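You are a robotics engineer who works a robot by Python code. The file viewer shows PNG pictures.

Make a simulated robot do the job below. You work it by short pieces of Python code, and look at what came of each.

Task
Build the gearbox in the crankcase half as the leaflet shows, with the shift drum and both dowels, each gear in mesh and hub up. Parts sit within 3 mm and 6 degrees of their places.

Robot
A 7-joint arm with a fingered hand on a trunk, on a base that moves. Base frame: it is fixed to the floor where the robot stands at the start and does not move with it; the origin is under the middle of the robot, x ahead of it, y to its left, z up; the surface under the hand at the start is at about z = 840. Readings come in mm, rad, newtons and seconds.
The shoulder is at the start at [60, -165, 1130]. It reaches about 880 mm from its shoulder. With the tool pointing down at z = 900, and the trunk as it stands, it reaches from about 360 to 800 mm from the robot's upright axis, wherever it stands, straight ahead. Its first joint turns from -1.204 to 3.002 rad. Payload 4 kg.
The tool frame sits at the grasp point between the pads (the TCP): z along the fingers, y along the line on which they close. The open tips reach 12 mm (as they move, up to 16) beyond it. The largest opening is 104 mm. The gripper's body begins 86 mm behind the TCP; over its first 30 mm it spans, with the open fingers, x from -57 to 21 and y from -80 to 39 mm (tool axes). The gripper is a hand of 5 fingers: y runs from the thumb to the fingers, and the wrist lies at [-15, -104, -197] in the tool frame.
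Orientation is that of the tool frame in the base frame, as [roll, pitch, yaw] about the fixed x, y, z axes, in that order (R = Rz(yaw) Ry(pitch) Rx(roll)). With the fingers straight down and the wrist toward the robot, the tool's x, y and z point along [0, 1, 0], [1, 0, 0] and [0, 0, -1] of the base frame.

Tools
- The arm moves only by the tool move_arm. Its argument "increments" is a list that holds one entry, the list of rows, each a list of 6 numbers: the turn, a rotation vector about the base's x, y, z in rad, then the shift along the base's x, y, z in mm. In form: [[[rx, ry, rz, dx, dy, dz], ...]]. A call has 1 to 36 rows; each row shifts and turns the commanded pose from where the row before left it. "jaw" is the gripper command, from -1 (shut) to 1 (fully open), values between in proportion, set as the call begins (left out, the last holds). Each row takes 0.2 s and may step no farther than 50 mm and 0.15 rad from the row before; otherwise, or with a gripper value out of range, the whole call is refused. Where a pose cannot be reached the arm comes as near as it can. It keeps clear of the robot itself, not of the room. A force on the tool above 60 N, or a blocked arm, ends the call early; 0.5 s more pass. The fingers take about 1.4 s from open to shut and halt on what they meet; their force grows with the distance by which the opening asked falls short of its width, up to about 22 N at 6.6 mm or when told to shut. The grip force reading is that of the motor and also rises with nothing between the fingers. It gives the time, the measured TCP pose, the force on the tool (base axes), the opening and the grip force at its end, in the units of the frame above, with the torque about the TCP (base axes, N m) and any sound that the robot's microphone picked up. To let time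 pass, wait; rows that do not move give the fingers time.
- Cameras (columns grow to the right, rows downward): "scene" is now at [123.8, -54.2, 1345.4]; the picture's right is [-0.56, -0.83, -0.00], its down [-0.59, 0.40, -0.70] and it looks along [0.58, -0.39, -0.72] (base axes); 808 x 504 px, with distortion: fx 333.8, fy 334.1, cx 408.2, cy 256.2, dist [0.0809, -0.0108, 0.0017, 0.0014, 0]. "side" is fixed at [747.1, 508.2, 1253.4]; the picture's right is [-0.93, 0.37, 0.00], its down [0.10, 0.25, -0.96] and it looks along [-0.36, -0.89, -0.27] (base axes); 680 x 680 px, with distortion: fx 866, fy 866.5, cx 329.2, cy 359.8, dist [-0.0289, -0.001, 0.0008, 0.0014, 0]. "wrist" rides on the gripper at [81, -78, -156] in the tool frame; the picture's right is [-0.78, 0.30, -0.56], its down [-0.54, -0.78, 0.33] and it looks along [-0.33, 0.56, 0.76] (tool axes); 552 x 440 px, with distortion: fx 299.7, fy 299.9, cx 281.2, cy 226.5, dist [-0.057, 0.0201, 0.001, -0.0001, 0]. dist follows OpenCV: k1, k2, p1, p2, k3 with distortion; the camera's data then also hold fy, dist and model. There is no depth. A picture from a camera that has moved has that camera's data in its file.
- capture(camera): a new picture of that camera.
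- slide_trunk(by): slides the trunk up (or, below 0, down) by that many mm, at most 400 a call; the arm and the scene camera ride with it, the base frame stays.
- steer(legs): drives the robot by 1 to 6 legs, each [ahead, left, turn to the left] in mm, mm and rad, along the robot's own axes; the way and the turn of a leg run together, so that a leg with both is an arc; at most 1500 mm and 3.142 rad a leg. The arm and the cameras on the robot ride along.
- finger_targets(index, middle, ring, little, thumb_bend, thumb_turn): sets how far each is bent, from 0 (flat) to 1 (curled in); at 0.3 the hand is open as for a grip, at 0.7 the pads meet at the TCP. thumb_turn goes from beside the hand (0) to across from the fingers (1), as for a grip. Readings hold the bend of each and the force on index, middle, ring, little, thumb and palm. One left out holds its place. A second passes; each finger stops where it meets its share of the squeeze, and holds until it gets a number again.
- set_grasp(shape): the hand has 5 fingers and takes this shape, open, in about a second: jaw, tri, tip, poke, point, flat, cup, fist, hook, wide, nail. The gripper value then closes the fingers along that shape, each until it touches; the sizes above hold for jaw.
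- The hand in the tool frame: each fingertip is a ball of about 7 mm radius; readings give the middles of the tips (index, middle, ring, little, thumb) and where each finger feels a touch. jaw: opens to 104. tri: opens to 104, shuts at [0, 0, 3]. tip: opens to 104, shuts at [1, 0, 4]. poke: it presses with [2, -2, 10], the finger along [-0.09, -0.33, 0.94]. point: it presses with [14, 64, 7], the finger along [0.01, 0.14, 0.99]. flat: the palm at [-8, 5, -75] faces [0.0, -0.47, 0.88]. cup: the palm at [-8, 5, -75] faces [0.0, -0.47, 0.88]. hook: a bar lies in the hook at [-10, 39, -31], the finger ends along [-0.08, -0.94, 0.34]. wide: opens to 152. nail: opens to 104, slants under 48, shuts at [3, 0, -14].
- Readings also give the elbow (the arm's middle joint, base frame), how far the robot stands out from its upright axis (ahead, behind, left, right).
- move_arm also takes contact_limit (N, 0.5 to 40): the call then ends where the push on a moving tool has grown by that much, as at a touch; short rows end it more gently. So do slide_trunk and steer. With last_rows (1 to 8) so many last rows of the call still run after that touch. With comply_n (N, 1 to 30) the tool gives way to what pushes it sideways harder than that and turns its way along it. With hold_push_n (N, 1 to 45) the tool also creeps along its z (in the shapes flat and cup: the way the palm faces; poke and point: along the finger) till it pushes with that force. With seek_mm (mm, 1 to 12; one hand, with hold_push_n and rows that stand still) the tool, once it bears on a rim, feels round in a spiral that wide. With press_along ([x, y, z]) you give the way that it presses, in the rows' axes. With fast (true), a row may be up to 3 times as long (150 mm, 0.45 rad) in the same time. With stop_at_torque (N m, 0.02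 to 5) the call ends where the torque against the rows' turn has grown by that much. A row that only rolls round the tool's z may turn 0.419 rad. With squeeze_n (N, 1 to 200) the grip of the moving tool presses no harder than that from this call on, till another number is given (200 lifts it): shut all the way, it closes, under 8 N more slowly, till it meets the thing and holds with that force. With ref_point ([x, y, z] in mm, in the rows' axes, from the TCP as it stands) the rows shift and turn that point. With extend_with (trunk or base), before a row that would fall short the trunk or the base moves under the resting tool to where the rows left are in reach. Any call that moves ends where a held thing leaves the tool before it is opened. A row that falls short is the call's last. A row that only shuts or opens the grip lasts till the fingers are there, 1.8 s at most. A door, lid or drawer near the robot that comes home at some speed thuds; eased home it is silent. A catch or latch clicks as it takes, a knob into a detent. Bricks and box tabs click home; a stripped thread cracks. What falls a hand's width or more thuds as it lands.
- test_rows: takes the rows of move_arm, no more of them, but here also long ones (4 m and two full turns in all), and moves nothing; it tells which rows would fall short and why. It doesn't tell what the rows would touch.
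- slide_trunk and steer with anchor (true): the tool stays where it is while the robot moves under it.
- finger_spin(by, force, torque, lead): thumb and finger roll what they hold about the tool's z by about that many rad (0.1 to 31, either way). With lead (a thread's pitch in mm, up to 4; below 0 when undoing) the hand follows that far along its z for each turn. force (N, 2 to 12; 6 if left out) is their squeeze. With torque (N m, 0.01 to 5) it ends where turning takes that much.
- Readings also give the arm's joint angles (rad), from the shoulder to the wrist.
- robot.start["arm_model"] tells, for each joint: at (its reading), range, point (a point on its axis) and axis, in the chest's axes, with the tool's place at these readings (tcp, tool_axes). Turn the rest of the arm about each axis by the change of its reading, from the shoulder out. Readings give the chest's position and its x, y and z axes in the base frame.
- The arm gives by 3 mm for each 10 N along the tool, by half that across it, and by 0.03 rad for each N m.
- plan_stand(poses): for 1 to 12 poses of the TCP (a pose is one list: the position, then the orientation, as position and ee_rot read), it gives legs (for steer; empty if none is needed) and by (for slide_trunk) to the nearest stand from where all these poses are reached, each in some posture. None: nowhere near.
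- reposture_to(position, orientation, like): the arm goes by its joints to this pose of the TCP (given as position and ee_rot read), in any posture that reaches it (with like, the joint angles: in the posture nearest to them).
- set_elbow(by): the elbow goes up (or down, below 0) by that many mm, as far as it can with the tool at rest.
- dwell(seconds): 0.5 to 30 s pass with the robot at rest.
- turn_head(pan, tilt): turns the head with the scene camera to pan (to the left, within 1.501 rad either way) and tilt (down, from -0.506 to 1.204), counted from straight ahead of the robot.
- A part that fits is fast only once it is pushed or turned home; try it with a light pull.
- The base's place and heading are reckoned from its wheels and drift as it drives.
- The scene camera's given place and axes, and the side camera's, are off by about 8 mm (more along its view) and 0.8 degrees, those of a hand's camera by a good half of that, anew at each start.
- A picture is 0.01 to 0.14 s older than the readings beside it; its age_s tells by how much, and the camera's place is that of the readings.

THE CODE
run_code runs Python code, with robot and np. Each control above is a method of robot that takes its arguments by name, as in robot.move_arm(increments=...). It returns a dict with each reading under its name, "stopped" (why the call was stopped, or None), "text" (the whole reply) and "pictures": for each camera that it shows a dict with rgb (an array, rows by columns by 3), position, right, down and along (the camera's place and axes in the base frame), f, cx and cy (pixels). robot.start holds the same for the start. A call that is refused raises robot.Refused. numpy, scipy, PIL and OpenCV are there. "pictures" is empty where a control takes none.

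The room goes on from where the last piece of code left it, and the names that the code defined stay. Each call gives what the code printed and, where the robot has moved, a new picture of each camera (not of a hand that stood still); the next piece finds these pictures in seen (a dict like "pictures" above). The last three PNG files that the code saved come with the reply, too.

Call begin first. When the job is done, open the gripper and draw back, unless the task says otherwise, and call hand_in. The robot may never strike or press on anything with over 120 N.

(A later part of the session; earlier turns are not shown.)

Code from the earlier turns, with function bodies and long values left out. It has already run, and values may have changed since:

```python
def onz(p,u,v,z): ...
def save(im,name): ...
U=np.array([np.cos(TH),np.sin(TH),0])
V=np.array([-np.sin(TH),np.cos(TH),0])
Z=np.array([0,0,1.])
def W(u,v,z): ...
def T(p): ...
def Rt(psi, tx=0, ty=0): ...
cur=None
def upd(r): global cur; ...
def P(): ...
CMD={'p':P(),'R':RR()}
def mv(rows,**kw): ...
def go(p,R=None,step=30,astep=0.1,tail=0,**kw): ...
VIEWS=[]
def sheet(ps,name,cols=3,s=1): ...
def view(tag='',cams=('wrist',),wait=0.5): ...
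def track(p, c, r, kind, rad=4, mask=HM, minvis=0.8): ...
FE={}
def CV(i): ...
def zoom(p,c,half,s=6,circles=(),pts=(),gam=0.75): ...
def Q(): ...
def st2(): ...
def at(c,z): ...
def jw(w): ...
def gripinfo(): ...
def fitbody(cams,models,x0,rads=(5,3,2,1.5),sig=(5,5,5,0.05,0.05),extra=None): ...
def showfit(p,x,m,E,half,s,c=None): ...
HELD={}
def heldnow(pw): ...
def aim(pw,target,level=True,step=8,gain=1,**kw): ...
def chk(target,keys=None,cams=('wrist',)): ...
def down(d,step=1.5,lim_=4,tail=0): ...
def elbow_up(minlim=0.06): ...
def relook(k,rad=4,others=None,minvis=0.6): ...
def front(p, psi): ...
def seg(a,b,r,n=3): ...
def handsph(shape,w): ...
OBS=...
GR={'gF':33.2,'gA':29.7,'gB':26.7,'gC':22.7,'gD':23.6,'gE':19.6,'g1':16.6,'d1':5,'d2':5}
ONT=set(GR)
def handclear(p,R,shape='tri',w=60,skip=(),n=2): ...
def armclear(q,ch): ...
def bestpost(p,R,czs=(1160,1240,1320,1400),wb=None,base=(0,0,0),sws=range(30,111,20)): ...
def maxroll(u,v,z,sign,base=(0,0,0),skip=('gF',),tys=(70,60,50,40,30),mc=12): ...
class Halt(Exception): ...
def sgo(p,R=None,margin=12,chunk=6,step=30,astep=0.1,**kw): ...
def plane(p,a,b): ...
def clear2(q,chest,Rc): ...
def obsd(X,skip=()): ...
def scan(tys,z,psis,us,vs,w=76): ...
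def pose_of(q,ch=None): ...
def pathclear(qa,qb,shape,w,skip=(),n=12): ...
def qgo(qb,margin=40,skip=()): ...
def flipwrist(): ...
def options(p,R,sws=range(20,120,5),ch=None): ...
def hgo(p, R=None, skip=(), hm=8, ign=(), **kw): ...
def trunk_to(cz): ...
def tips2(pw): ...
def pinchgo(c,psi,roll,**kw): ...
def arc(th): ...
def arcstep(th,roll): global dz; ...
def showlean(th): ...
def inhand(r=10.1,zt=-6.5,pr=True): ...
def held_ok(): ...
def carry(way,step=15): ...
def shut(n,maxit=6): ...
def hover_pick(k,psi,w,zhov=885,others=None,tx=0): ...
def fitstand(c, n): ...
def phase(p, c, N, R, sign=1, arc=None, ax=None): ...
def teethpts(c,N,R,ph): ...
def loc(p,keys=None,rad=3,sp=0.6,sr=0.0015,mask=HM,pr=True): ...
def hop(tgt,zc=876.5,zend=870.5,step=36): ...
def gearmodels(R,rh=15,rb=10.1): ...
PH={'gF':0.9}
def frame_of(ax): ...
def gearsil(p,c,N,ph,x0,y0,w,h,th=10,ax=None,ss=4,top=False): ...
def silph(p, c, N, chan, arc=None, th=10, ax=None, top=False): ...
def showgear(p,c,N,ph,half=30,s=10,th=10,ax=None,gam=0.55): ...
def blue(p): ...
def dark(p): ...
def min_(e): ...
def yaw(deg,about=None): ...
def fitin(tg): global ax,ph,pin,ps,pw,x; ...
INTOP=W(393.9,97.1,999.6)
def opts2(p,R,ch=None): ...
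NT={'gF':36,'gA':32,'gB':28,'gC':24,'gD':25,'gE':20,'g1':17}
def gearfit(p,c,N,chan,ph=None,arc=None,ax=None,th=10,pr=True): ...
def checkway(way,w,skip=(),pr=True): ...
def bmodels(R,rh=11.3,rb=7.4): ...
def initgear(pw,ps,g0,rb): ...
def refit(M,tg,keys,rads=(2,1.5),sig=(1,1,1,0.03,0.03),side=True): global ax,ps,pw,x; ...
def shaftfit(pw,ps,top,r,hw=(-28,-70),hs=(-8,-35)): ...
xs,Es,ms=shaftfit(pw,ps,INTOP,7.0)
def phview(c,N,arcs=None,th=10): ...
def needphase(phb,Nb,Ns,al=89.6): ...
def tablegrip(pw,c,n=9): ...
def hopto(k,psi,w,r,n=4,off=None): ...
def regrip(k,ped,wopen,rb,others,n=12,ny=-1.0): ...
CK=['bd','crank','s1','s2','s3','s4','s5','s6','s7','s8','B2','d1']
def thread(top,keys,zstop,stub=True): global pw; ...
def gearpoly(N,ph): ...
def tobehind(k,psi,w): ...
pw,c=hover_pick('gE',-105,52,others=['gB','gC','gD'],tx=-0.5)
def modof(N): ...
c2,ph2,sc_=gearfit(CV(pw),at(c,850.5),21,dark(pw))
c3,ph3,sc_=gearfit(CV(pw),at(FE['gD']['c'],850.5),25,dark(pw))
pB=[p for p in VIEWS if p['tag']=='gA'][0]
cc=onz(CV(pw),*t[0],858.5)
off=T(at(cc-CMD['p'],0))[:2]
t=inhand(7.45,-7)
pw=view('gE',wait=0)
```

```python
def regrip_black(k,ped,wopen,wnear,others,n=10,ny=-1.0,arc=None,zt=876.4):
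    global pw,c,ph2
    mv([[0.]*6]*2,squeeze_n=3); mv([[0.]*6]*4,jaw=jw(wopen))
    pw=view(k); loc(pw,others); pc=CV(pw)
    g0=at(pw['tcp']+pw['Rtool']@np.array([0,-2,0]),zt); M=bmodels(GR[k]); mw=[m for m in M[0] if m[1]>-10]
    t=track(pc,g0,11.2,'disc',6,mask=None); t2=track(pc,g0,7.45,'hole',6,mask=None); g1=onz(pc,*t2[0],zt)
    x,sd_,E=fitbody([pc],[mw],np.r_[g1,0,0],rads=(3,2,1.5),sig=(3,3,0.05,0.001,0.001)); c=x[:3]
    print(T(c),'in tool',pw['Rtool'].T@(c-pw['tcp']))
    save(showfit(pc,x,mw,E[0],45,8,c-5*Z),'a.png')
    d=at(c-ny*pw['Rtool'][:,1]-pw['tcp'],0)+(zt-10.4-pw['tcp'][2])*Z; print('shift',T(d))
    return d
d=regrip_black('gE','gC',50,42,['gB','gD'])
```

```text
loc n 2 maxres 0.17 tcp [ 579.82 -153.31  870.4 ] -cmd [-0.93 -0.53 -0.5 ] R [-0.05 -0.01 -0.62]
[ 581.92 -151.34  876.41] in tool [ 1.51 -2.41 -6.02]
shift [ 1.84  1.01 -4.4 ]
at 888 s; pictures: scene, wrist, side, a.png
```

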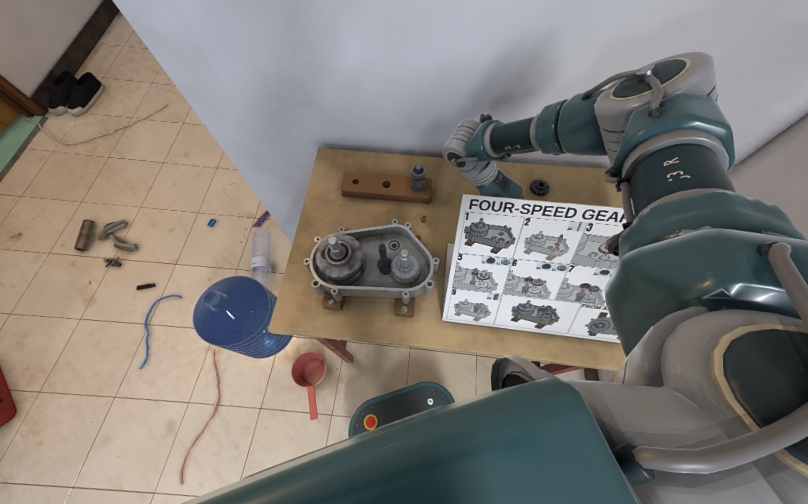

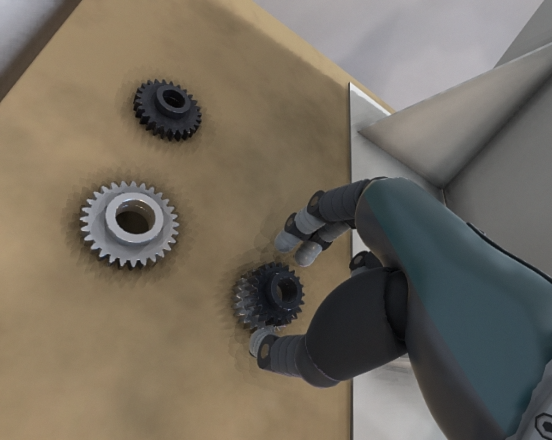

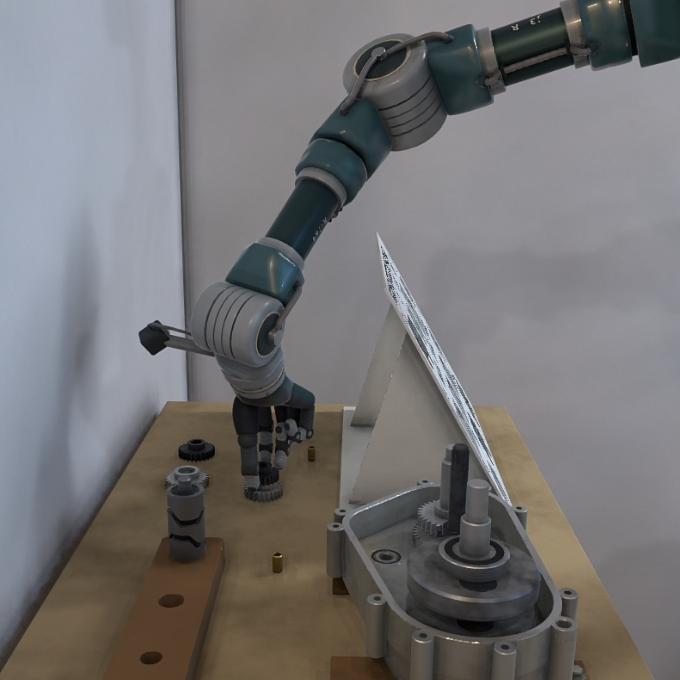

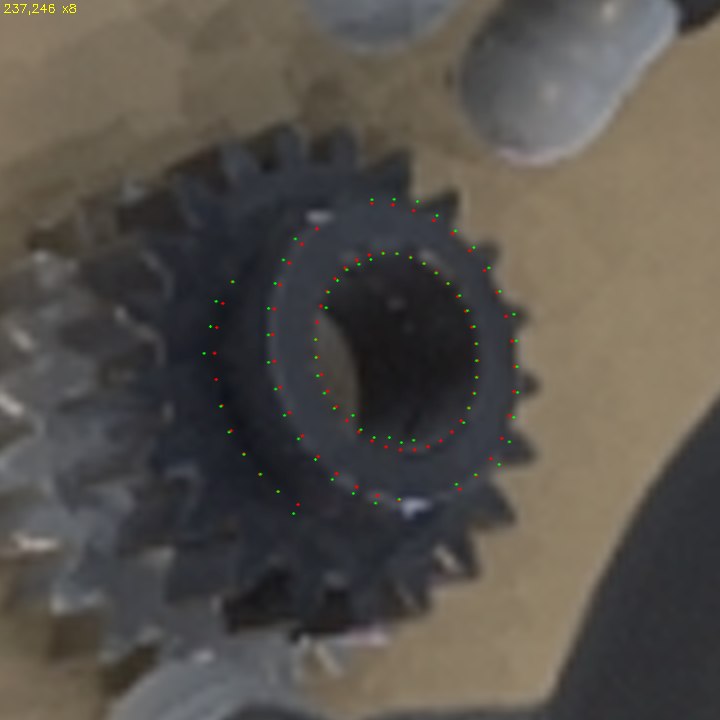

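```python
go(CMD['p']+d,step=2); elbow_up(0.15)
shut(11); t=inhand(7.45,-10)
go(CMD['p']+5*Z,step=2.5); t=inhand(7.45,-10); upd(robot.dwell(seconds=2)); t=inhand(7.45,-10); gripinfo()
held_ok()
go(CMD['p']+14*Z,step=7)
try: carry([(590,-70,900,-95),(560,-10,920,-90),(545,40,990,-90),(520,80,1040,-105),(470,100,1045,-130),(397,96,1030,-165)],step=20)
except Halt as e: print('HALT',e)
st2(); gripinfo()
pw,ps=view('gE',('wrist','side')); loc(pw,CK)
HELD['p']=np.array([0.3,-0.5,8.0]); HELD['a']=np.array([0,0,-1.]); M=bmodels(20)
refit(M,INTOP,CK,rads=(3,2,1.5),sig=(3,3,3,0.05,0.05))
```

```text
w 29.8 gf 7.8 ff [6.1, 3.6, 0.0, 0.0, 9.5, 0.0] tips [[8.8, 21.1, 4.4], [-8.8, 20.7, 3.9], [0.7, -26.1, 3.0]] touch [[7.3, 16.8, 4.8], [-6.4, 17.4, 4.1], None, None, [1.3, -20.4, 3.2]] F [-0.33  0.38 -0.05]
  t 896.0 bore px [292.35 288.18] scale 0.906 w 29.8 [[7.3, 16.8, 4.8], [-6.4, 17.4, 4.1], [1.3, -20.4, 3.2]]
  t 896.8 bore px [292.21 287.76] scale 0.877 w 29.8 [[7.3, 17.1, 4.9], [-6.4, 16.9, 4.0], [0.8, -20.2, 3.4]]
  t 898.8 bore px [292.1  287.51] scale 0.893 w 29.2 [[8.4, 16.8, 4.9], [-4.4, 17.0, 4.2], [0.7, -20.8, 3.2]]
w 29.2 gf 9.5 ff [6.2, 3.3, 0.0, 0.0, 9.5, 0.0] tips [[9.5, 21.9, 5.3], [-8.8, 20.7, 3.9], [0.7, -26.1, 3.0]] touch [[8.4, 16.8, 4.9], [-4.4, 17.0, 4.2], None, None, [0.7, -20.8, 3.2]] F [ 0.01 -0.03 -0.72]
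uvz [ 396.45   94.94 1028.7 ] sw 82 q [ 1.39  0.54 -1.82  1.61 -1.14  1.49  1.11] lim 0.52 (103, 'cam') fore (140, 227) cz 1394.9 F [ 0.2  0.3 -0.7] None
w 30.4 gf 11.2 ff [7.5, 6.7, 0.0, 0.0, 12.6, 0.0] tips [[10.2, 20.7, 4.0], [-9.0, 21.5, 4.1], [1.0, -25.5, 3.3]] touch [[6.4, 17.0, 2.9], [-7.7, 17.0, 4.1], None, None, [0.6, -21.6, 2.7]] F [ 0.2  0.3 -0.7]
loc n 6 maxres 0.22 tcp [ 394.87   95.95 1028.8 ] -cmd [-2.13 -0.05 -1.2 ] R [0.35 0.34 0.03]
loc n 6 maxres 0.21 tcp [ 394.98   95.95 1028.8 ] -cmd [-2.02 -0.05 -1.2 ] R [0.36 0.34 0.04]
held in tool [ 0.2  -2.28  7.14] [ 2.83 -1.01]
bottom-target [ 3.29 -0.71 22.05] tilt [ 2.05 -2.83] F [-0.33 -0.09 -0.52] gf 10.6
at 911 s; pictures: scene, wrist, side, a.png
```

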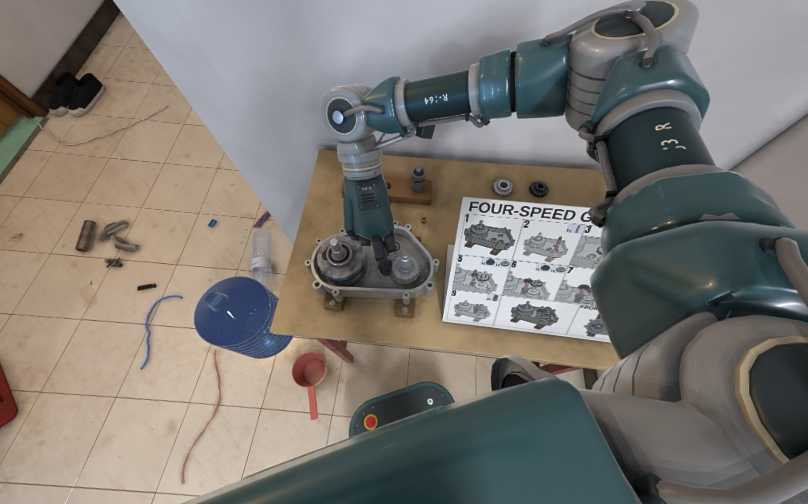

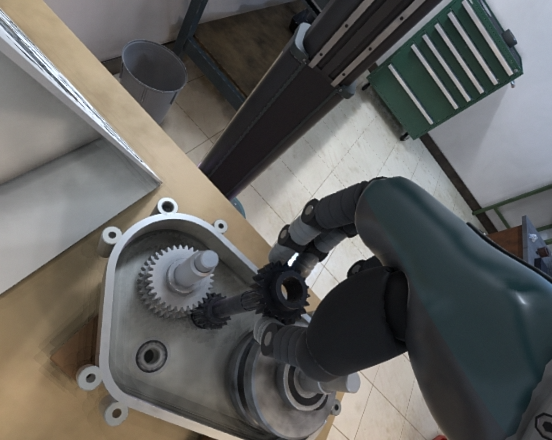

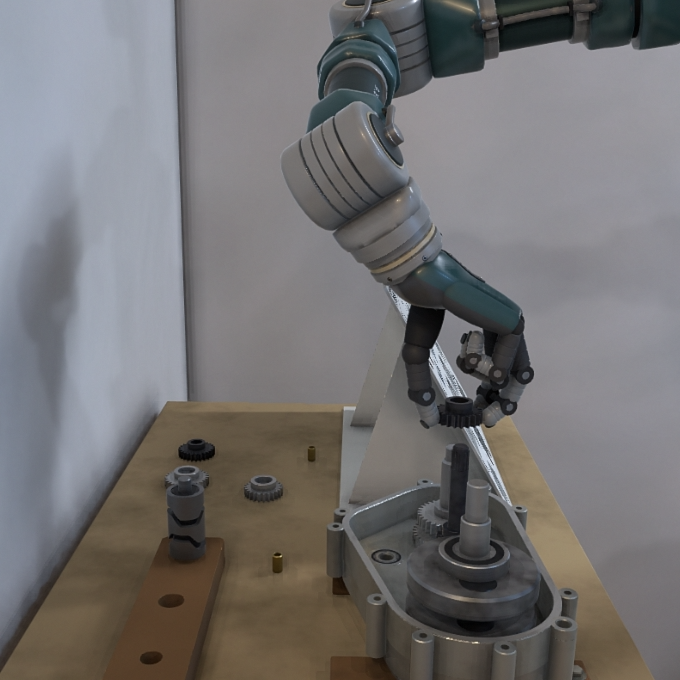

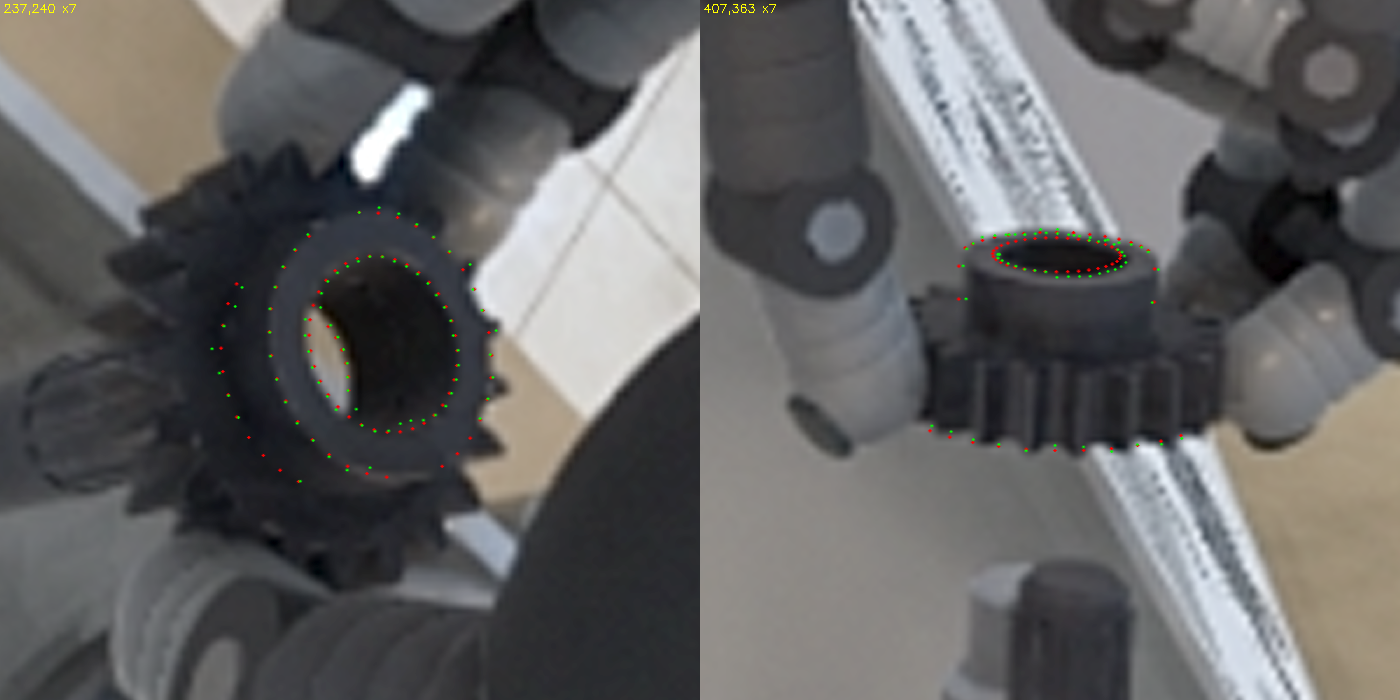

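```python
def put_black(M,keys):
    global pw,xs
    a=HELD['a']*0.7+0.3*pw['Rtool'].T@Z; HELD['a']=a/np.linalg.norm(a)
    tg=INTOP+5*Z; aim(pw,tg,step=6); refit(M,tg,keys)
    xs,Es,ms=shaftfit(pw,ps,INTOP,7.0,hw=(-32,-60),hs=(-8,-35)); top=0.6*xs[:3]+0.4*INTOP
    aim(pw,top+3*Z,level=False,step=2); pw=chk(top,keys)
    e=at(heldnow(pw)[0]-top,0)
    if np.linalg.norm(e)>0.6: go(CMD['p']-0.8*e,step=1); pw=chk(top,keys)
    r=down(13,step=1.0,lim_=2); refit(M,top,keys); gripinfo()
    return r
r=put_black(M,CK)
```

```text
loc n 6 maxres 0.21 tcp [ 392.24   97.5  1011.61] -cmd [-1.29  0.55 -1.3 ] R [-0.02  0.48  0.03]
held in tool [ 0.16 -2.04  7.23] [ 2.62 -1.49]
bottom-target [ 0.47  0.53 -0.19] tilt [ 1.16 -0.15] F [ 0.08  0.12 -0.82] gf 10.8
shaft top [393.98  97.65 999.6 ] [-0.04  0.16] [0.25 0.35]
loc n 7 maxres 0.36 tcp [ 391.53   96.91 1009.89] -cmd [-1.58  0.16 -1.21] R [0.04 0.37 0.04]
   held-target [-0.27 -0.38  3.09] tilt [ 1.05 -0.2 ] F [ 0.12 -0.   -0.92]
down: z 998.3 moved 12.8 F [ 0.14 -0.13 -0.6 ] Tq [ 0.   -0.01  0.  ] 
loc n 6 maxres 0.3 tcp [391.22  96.9  997.52] -cmd [-1.88  0.15 -0.58] R [0.01 0.42 0.03]
held in tool [-1.15 -2.3   7.39] [0.48 0.27]
bottom-target [-0.67  0.93 -9.49] tilt [-1.15  1.43] F [-0.03 -0.13 -0.7 ] gf 10.5
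w 30.3 gf 10.5 ff [7.0, 6.6, 0.0, 0.1, 12.8, 0.1] tips [[8.6, 19.7, 3.8], [-9.1, 22.1, 3.2], [-2.3, -25.8, 2.4]] touch [[5.9, 17.1, 3.5], [-8.3, 18.2, 3.9], None, None, [-1.3, -20.9, 2.8]] F [-0.03 -0.13 -0.7 ]
at 917 s; pictures: scene, wrist, side, a.png
```

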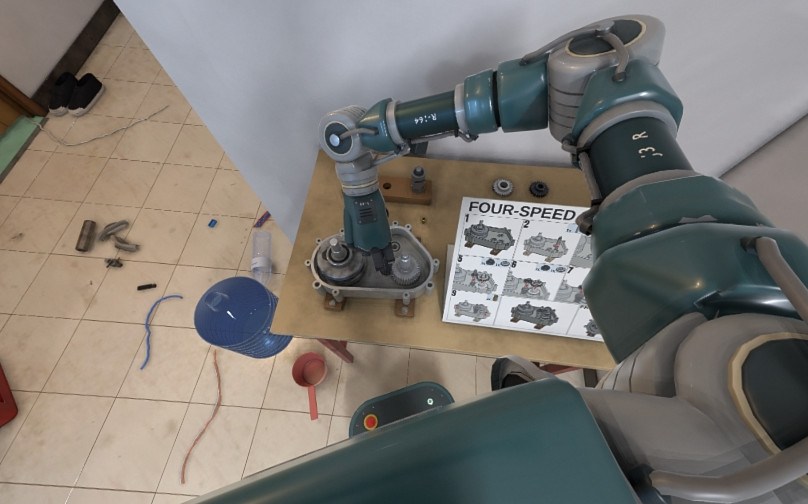

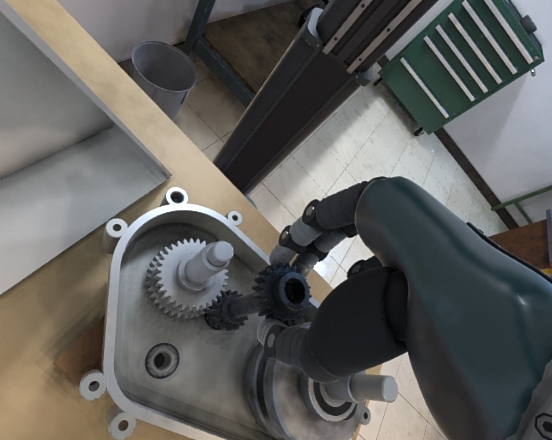

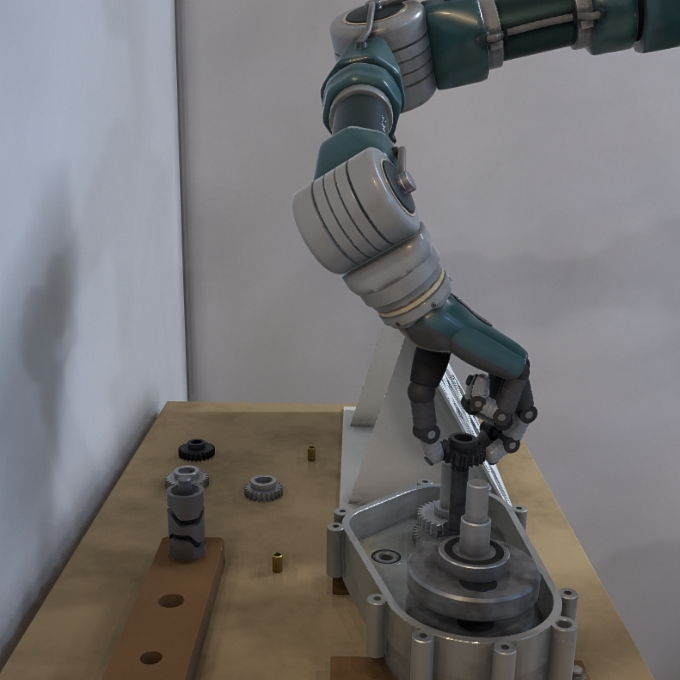

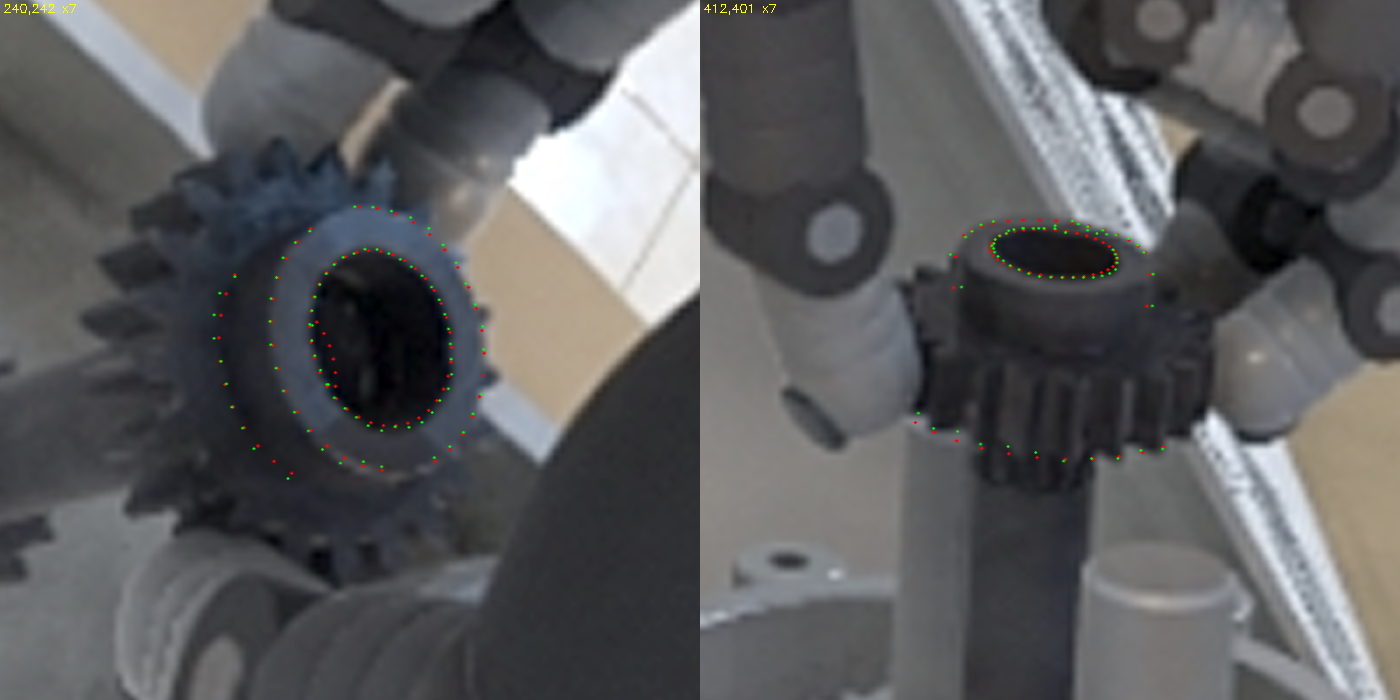

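```python
print(handclear(at(pw['tcp'],934),CMD['R'],'tri',46,('inp','inh','g1o','g1h'),5))
go(CMD['p']+0.3*U-0.3*V,step=1)
r=down(30,step=3,lim_=3); pw=chk(at(INTOP,927),CK)
r=down(heldnow(pw)[0][2]-927-6,step=3,lim_=3); pw=chk(at(INTOP,927),CK)
r=down(9,step=1,lim_=2.5); pw=chk(at(INTOP,927),CK); gripinfo()
```

```text
[(11, 'in', 20), (14, 'gAo', 0), (15, 'case', 7), (21, 'gAh', 0), (24, 'out', 0)]
down: z 968.7 moved 29.4 F [ 0.4  -0.47 -0.53] Tq [ 0.   -0.03  0.  ] 
loc n 4 maxres 0.29 tcp [391.41  96.77 968.1 ] -cmd [-2.    0.31  0.  ] R [ 0.18  0.37 -0.01]
   held-target [-0.43  1.14 33.7 ] tilt [-1.2   1.26] F [ 0.23 -0.25 -0.79]
down: z 938.5 moved 29.6 F [ 0.25  0.24 -0.95] Tq [-0.05  0.02 -0.01] 
loc n 5 maxres 2.28 tcp [390.88  96.57 939.73] -cmd [-2.52  0.11 -0.67] R [0.28 0.31 0.3 ]
   held-target [-0.95  0.96  5.33] tilt [-1.26  1.15] F [-0.22 -0.43 -1.26]
STOPPED: stopped in row 7: the force on the tool changed by as much as was asked; the commanded pose now lies on the row's line, as far along as the tool got
down: z 935.4 moved 5.0 F [-0.1   0.48  0.95] Tq [ 0.01  0.03 -0.02] 
loc n 4 maxres 0.31 tcp [391.45  96.05 934.3 ] -cmd [-1.95 -0.4  -1.  ] R [-0.2   0.16 -0.1 ]
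   held-target [-0.4   0.42 -0.1 ] tilt [-1.1   1.31] F [-0.13  0.12  1.07]
w 30.6 gf 11.1 ff [6.9, 6.3, 0.0, 0.1, 12.9, 0.1] tips [[8.6, 19.7, 3.8], [-8.9, 22.4, 4.5], [0.1, -25.9, 2.9]] touch [[6.7, 17.3, 4.1], [-7.5, 16.9, 4.4], None, None, [0.3, -21.5, 3.0]] F [-0.13  0.12  1.07]
at 928 s; pictures: scene, wrist, side
```

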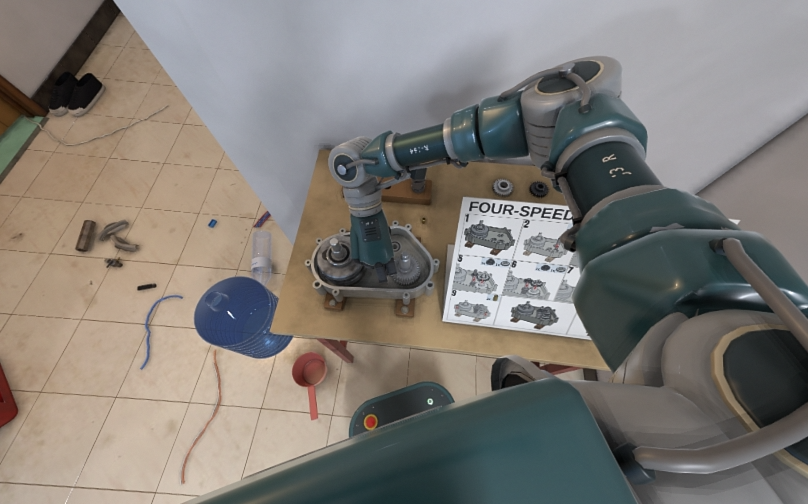

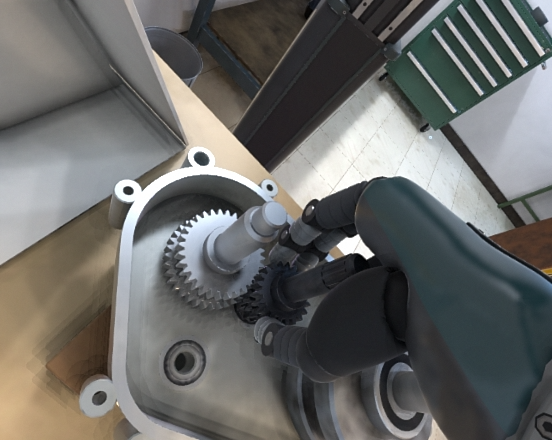

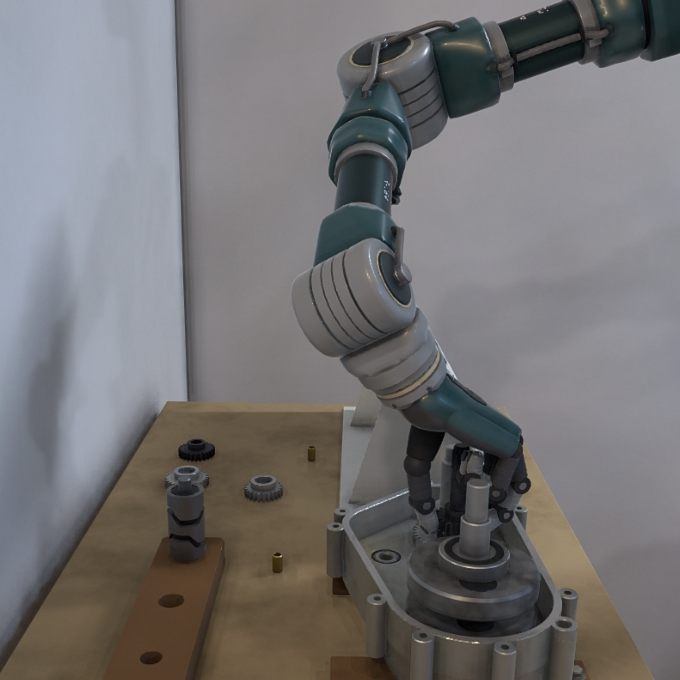

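```python
mv([[0.]*6]*4,jaw=jw(48)); gripinfo()
go(CMD['p']+22*Z,step=3,contact_limit=3); go(at(CMD['p'],1025),step=10)
OBS['gEo']=((394,97.1),20,937.2); OBS['gEh']=((394,97.1),11.5,945.2)
c=W(394,97.2,937); ims=[]
im,r=phview(c,21); ims.append(im)
for psi,(u,v) in ((-110,(400,110)),(-70,(415,105))):
    hgo(W(u,v,1030),Rt(psi)); im,r=phview(c,21); ims.append(im)
sheet(ims,'a.png',3)
```

```text
w 47.9 gf 0.1 ff [0.0, 0.1, 0.0, 0.1, 0.0, 0.1] tips [[8.8, 31.3, 3.4], [-8.6, 30.1, 3.7], [0.5, -32.5, 2.8]] touch None F [0.   0.   0.32]
loc n 6 maxres 0.31 tcp [ 391.12   95.82 1024.01] -cmd [-2.29 -0.64 -0.99] R [-0.33  0.04 -0.02]
cam dir -33 [(3.48, 0.46), (2.36, 0.67), (5.11, 0.43), (3.8, 0.13)]
loc n 7 maxres 0.22 tcp [ 398.34  107.7  1029.57] -cmd [-1.66 -2.3  -0.43] R [ 0.15 -0.36 -0.27]
cam dir 25 [(5.29, 0.3), (1.99, 0.16), (5.68, 0.51), (5.98, 0.11)]
loc n 5 maxres 0.15 tcp [ 414.37  103.57 1029.39] -cmd [-0.63 -1.43 -0.61] R [ 0.37 -0.37 -0.2 ]
cam dir 55 [(4.51, 0.14), (4.27, 0.13), (4.88, 0.37), (3.96, 0.05)]
at 939 s; pictures: scene, wrist, side, a.png
```

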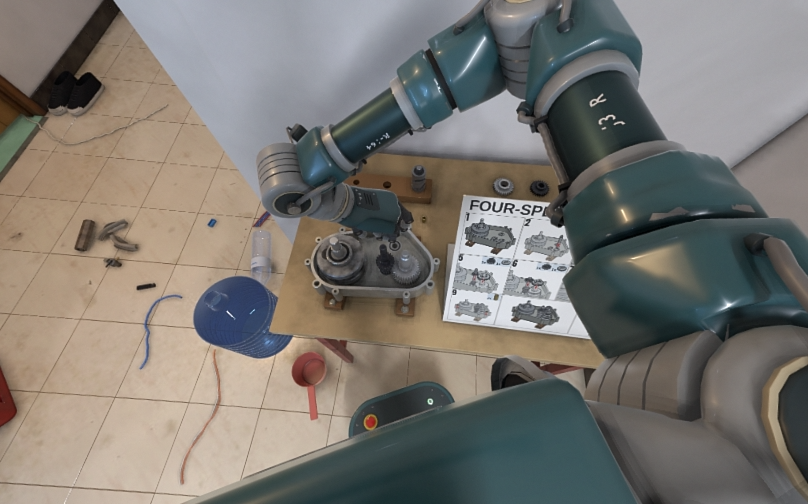

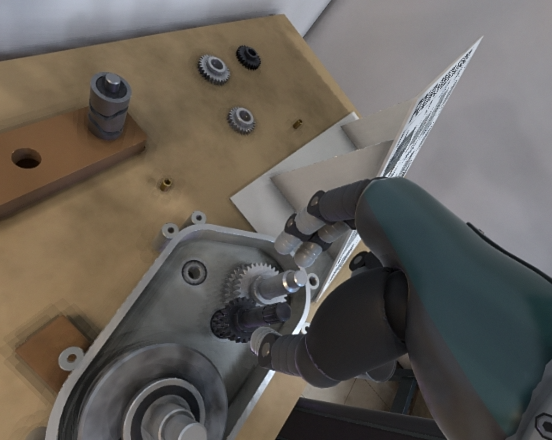

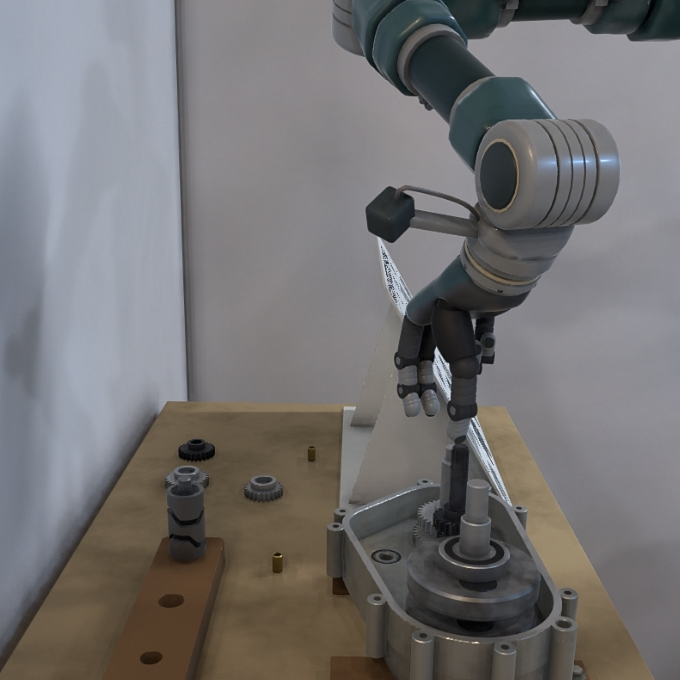

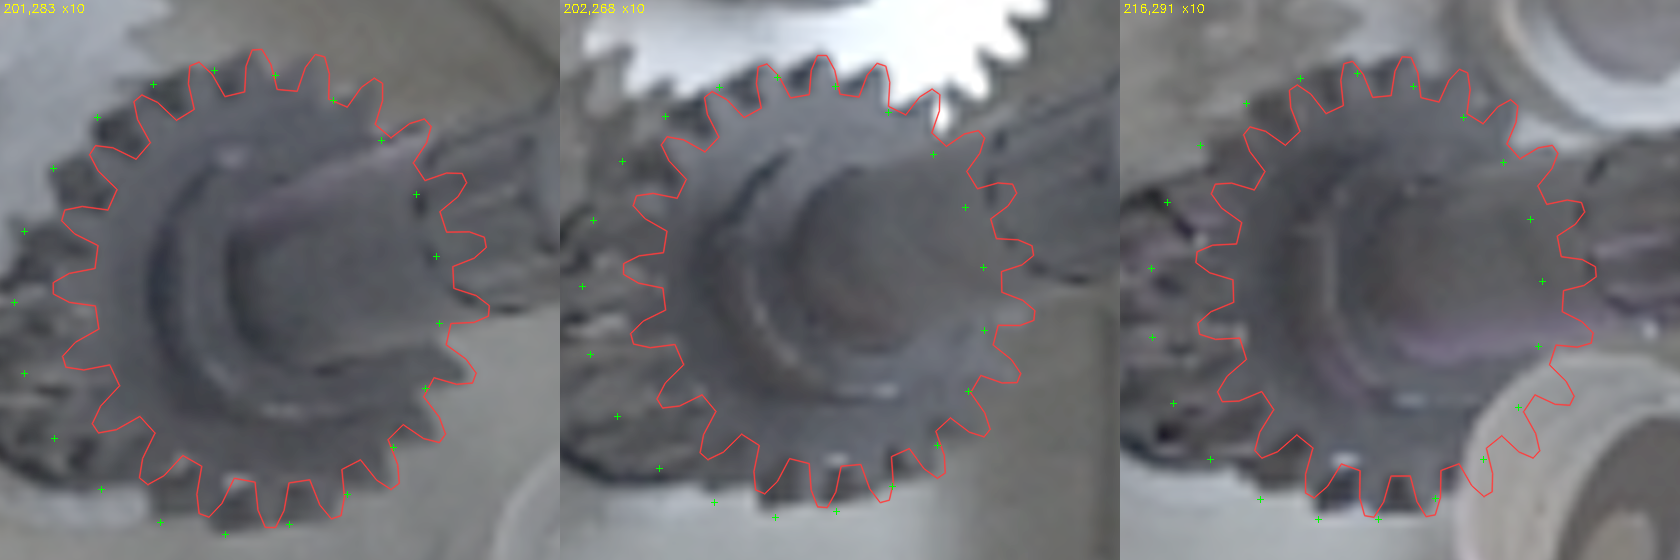

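```python
PH['gE']=4.8; print(needphase(4.8,21,28))
u,v,z=T(FE['gB']['c'])
hgo(W(520,80,1050),Rt(-60),jaw=jw(66)); hgo(W(630,-30,1040),Rt(-58)); elbow_up(0.15)
hgo(W(u,v+30,990),Rt(-58)); elbow_up(0.15); hgo(W(u,v,930),Rt(-58),step=20); elbow_up(0.15); st2()
pw,c=hover_pick('gB',-58,66,others=['gC','gD'],tx=-0.5)
print('in tool',pw['Rtool'].T@(c-pw['tcp']), phase(CV(pw),c-8*Z,28,26.2,1,arc=[(-40,120)]))
save(zoom(CV(pw),c,90,4,circles=[(c,10.1),(c,15),(c-8*Z,26)]),'a.png')
```

```text
11.771428571428569
uvz [ 671.62 -175.33  929.2 ] sw 52 q [ 1.46  0.8  -2.3   1.29 -2.1   1.1  -0.84] lim 0.27 (38, 'cam') fore (103, 116) cz 1395.9 F [-0.18 -0.08  0.1 ] None
loc n 0 maxres 0 tcp [ 671.86 -176.3   904.03] -cmd [-0.7  -0.89 -0.97] R [ 0.38  0.1  -0.17]
gB seen at [ 672.32 -175.02  858.46] shift [-0.24  0.39  0.  ] scale 1.02 score 6.3
uvz [ 672.64 -174.15  876.6 ] sw 42 q [ 1.38  0.67 -2.42  1.13 -2.02  0.96 -0.79] lim 0.14 (37, 'cam') fore (81, 115) cz 1396.3 F [-0.29  0.96  0.8 ] None
loc n 0 maxres 0 tcp [ 672.55 -175.33  877.11] -cmd [-0.48 -1.2  -0.33] R [ 0.41 -0.01 -0.17]
gB seen at [ 673.41 -176.52  858.46] shift [ 1.09 -1.5   0.  ] scale 1.02 score 5.8
in tool [ 0.03  1.42 18.65] (np.float64(3.976452789452351), np.float64(13.486659079435787))
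at 952 s; pictures: scene, wrist, side, a.png
```

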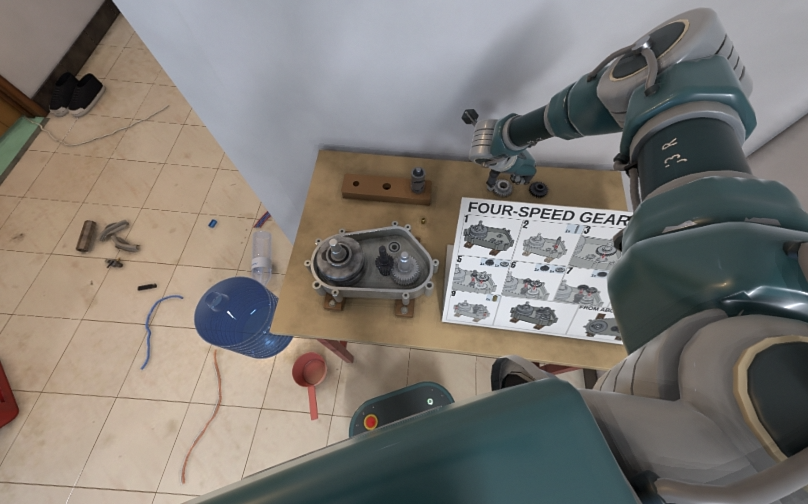

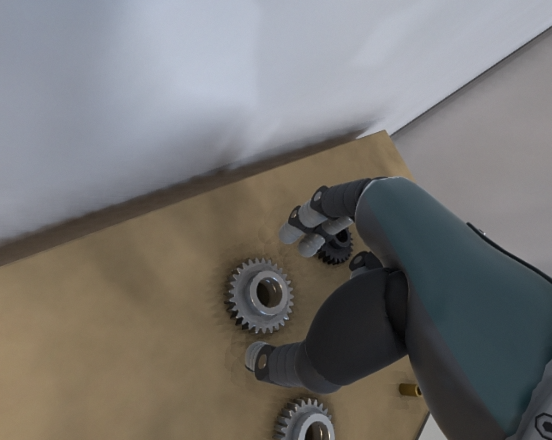

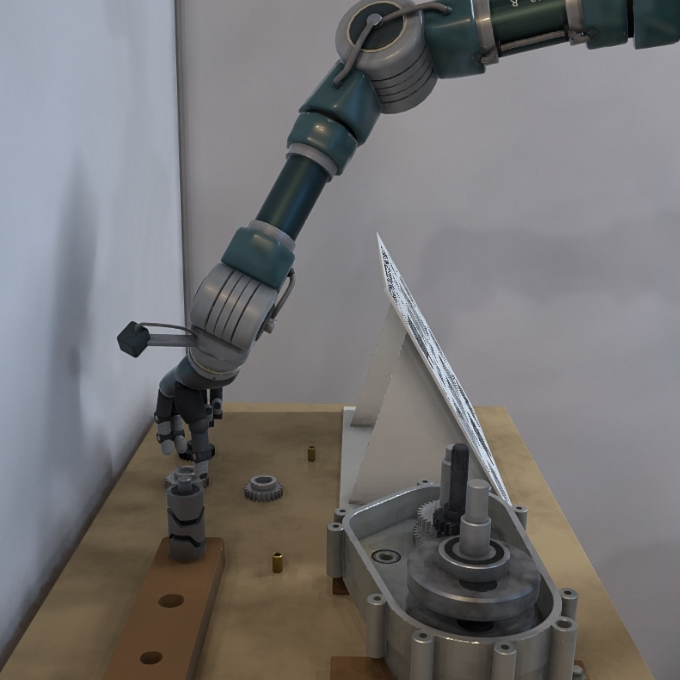

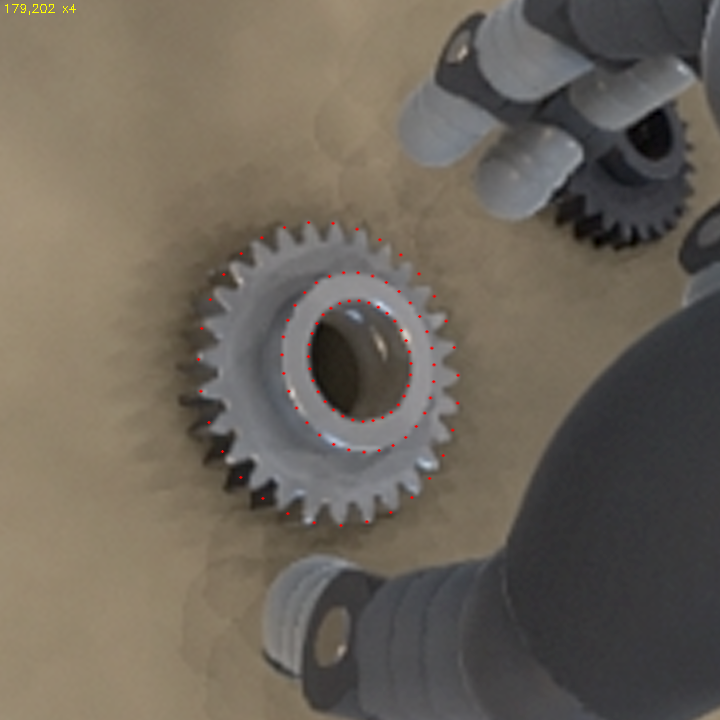

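```python
def tablegrip(pw,c,n=9):
    go(CMD['p']+at(c-pw['tcp'],0)*0.7-(pw['tcp'][2]-857)*Z,step=8)
    down(8,step=1.0,lim_=2.5)
    for i in range(4):
        go(CMD['p']-0.9*Z,step=0.5); upd(robot.dwell(seconds=0.5))
        if cur['mean force'][2]>2: break
    gripinfo(); shut(n)
tablegrip(pw,c); t=inhand(); ONT.discard('gB')
hopto('gC',-95,46,10.1,n=5,off=np.array([1.0,-1.5])); t=inhand()
pw,c,d=regrip('gB','gC',62,10.1,['gD'])
ph=phase(CV(pw),c-8*Z,28,26.2,1,arc=[(-60,110)]); print(ph, T(P()), T(CMD['p']))
save(zoom(CV(pw),c,60,6,circles=[(c,10.1),(c,15)],pts=teethpts(c-8*Z,28,26,ph[0])),'a.png')
```

```text
STOPPED: stopped in row 6: the force on the tool changed by as much as was asked; the commanded pose now lies on the row's line, as far along as the tool got
down: z 851.8 moved 5.5 F [ 0.25 -0.05  0.95] Tq [-0.03 -0.06 -0.01] 
w 65.9 gf 0.1 ff [0.1, 3.8, 0.0, 0.0, 0.0, 0.0] tips [[8.7, 40.4, 3.7], [-8.1, 40.0, 4.5], [-0.3, -40.7, 3.5]] touch [None, [-12.1, 38.8, 11.8], None, None, None] F [ 0.04 -0.13  3.2 ]
w 45.4 gf 9.0 ff [6.7, 3.9, 0.0, 0.0, 9.6, 0.0] tips [[8.7, 28.2, 4.7], [-9.2, 28.1, 3.9], [-0.4, -33.4, 3.2]] touch [[9.1, 24.5, 6.2], [-7.9, 24.1, 4.4], None, None, [1.5, -28.2, 4.4]] F [ 0.1  -0.15  3.44]
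  t 961.0 bore px [288.15 290.33] scale 0.993 w 45.4 [[9.1, 24.5, 6.2], [-7.9, 24.1, 4.4], [1.5, -28.2, 4.4]]
10 rows; max step 17.1 0.108 [(12, 'gC'), (26, 'gD'), (39, 'wall'), (66, 'd2'), (66, 'leaf'), (110, 'drum')]
(42, 'cam')
w 44.8 gf 9.2 ff [5.2, 3.6, 0.0, 0.1, 8.4, 0.0] tips [[7.4, 27.3, 3.6], [-9.2, 28.1, 3.9], [-0.2, -32.1, 3.4]] touch [[8.5, 24.2, 4.2], [-7.9, 22.9, 3.3], None, None, [1.1, -26.9, 2.9]] F [-0.01 -0.76 -0.5 ]
STOPPED: stopped in row 5: the force on the tool changed by as much as was asked; the commanded pose now lies on the row's line, as far along as the tool got
down: z 870.3 moved 2.2 F [ 0.11  0.2  -0.11] Tq [ 0.03  0.   -0.02] 
uvz [ 579.   -155.03  870.3 ] sw 63 q [ 1.2   0.72 -2.03  1.23 -1.93  1.42 -0.35] lim 0.54 (49, 'fore') fore (49, 145) cz 1393.7 F [ 0.15 -0.37 -0.3 ] None
  t 965.6 bore px [288.06 290.73] scale 1.0 w 43.8 [[7.6, 23.3, 3.1], [-7.1, 23.5, 3.9], [-0.1, -28.6, 3.0]]
loc n 1 maxres 0.03 tcp [ 578.19 -154.54  869.57] -cmd [-2.59 -1.54 -0.13] R [ 0.06 -0.01  0.01]
gB seen at [ 578.65 -152.23  876.5 ] shift [-1.13 -0.73  0.  ] scale 1.01 score 2.8
shift [0.38 1.31 0.  ] in tool [ 0.27 -2.29 -6.95]
(np.float64(4.628455738816302), np.float64(7.677542186396661)) [ 580.09 -154.25  869.6 ] [ 580.78 -153.    869.7 ]
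at 968 s; pictures: scene, wrist, side, a.png
```

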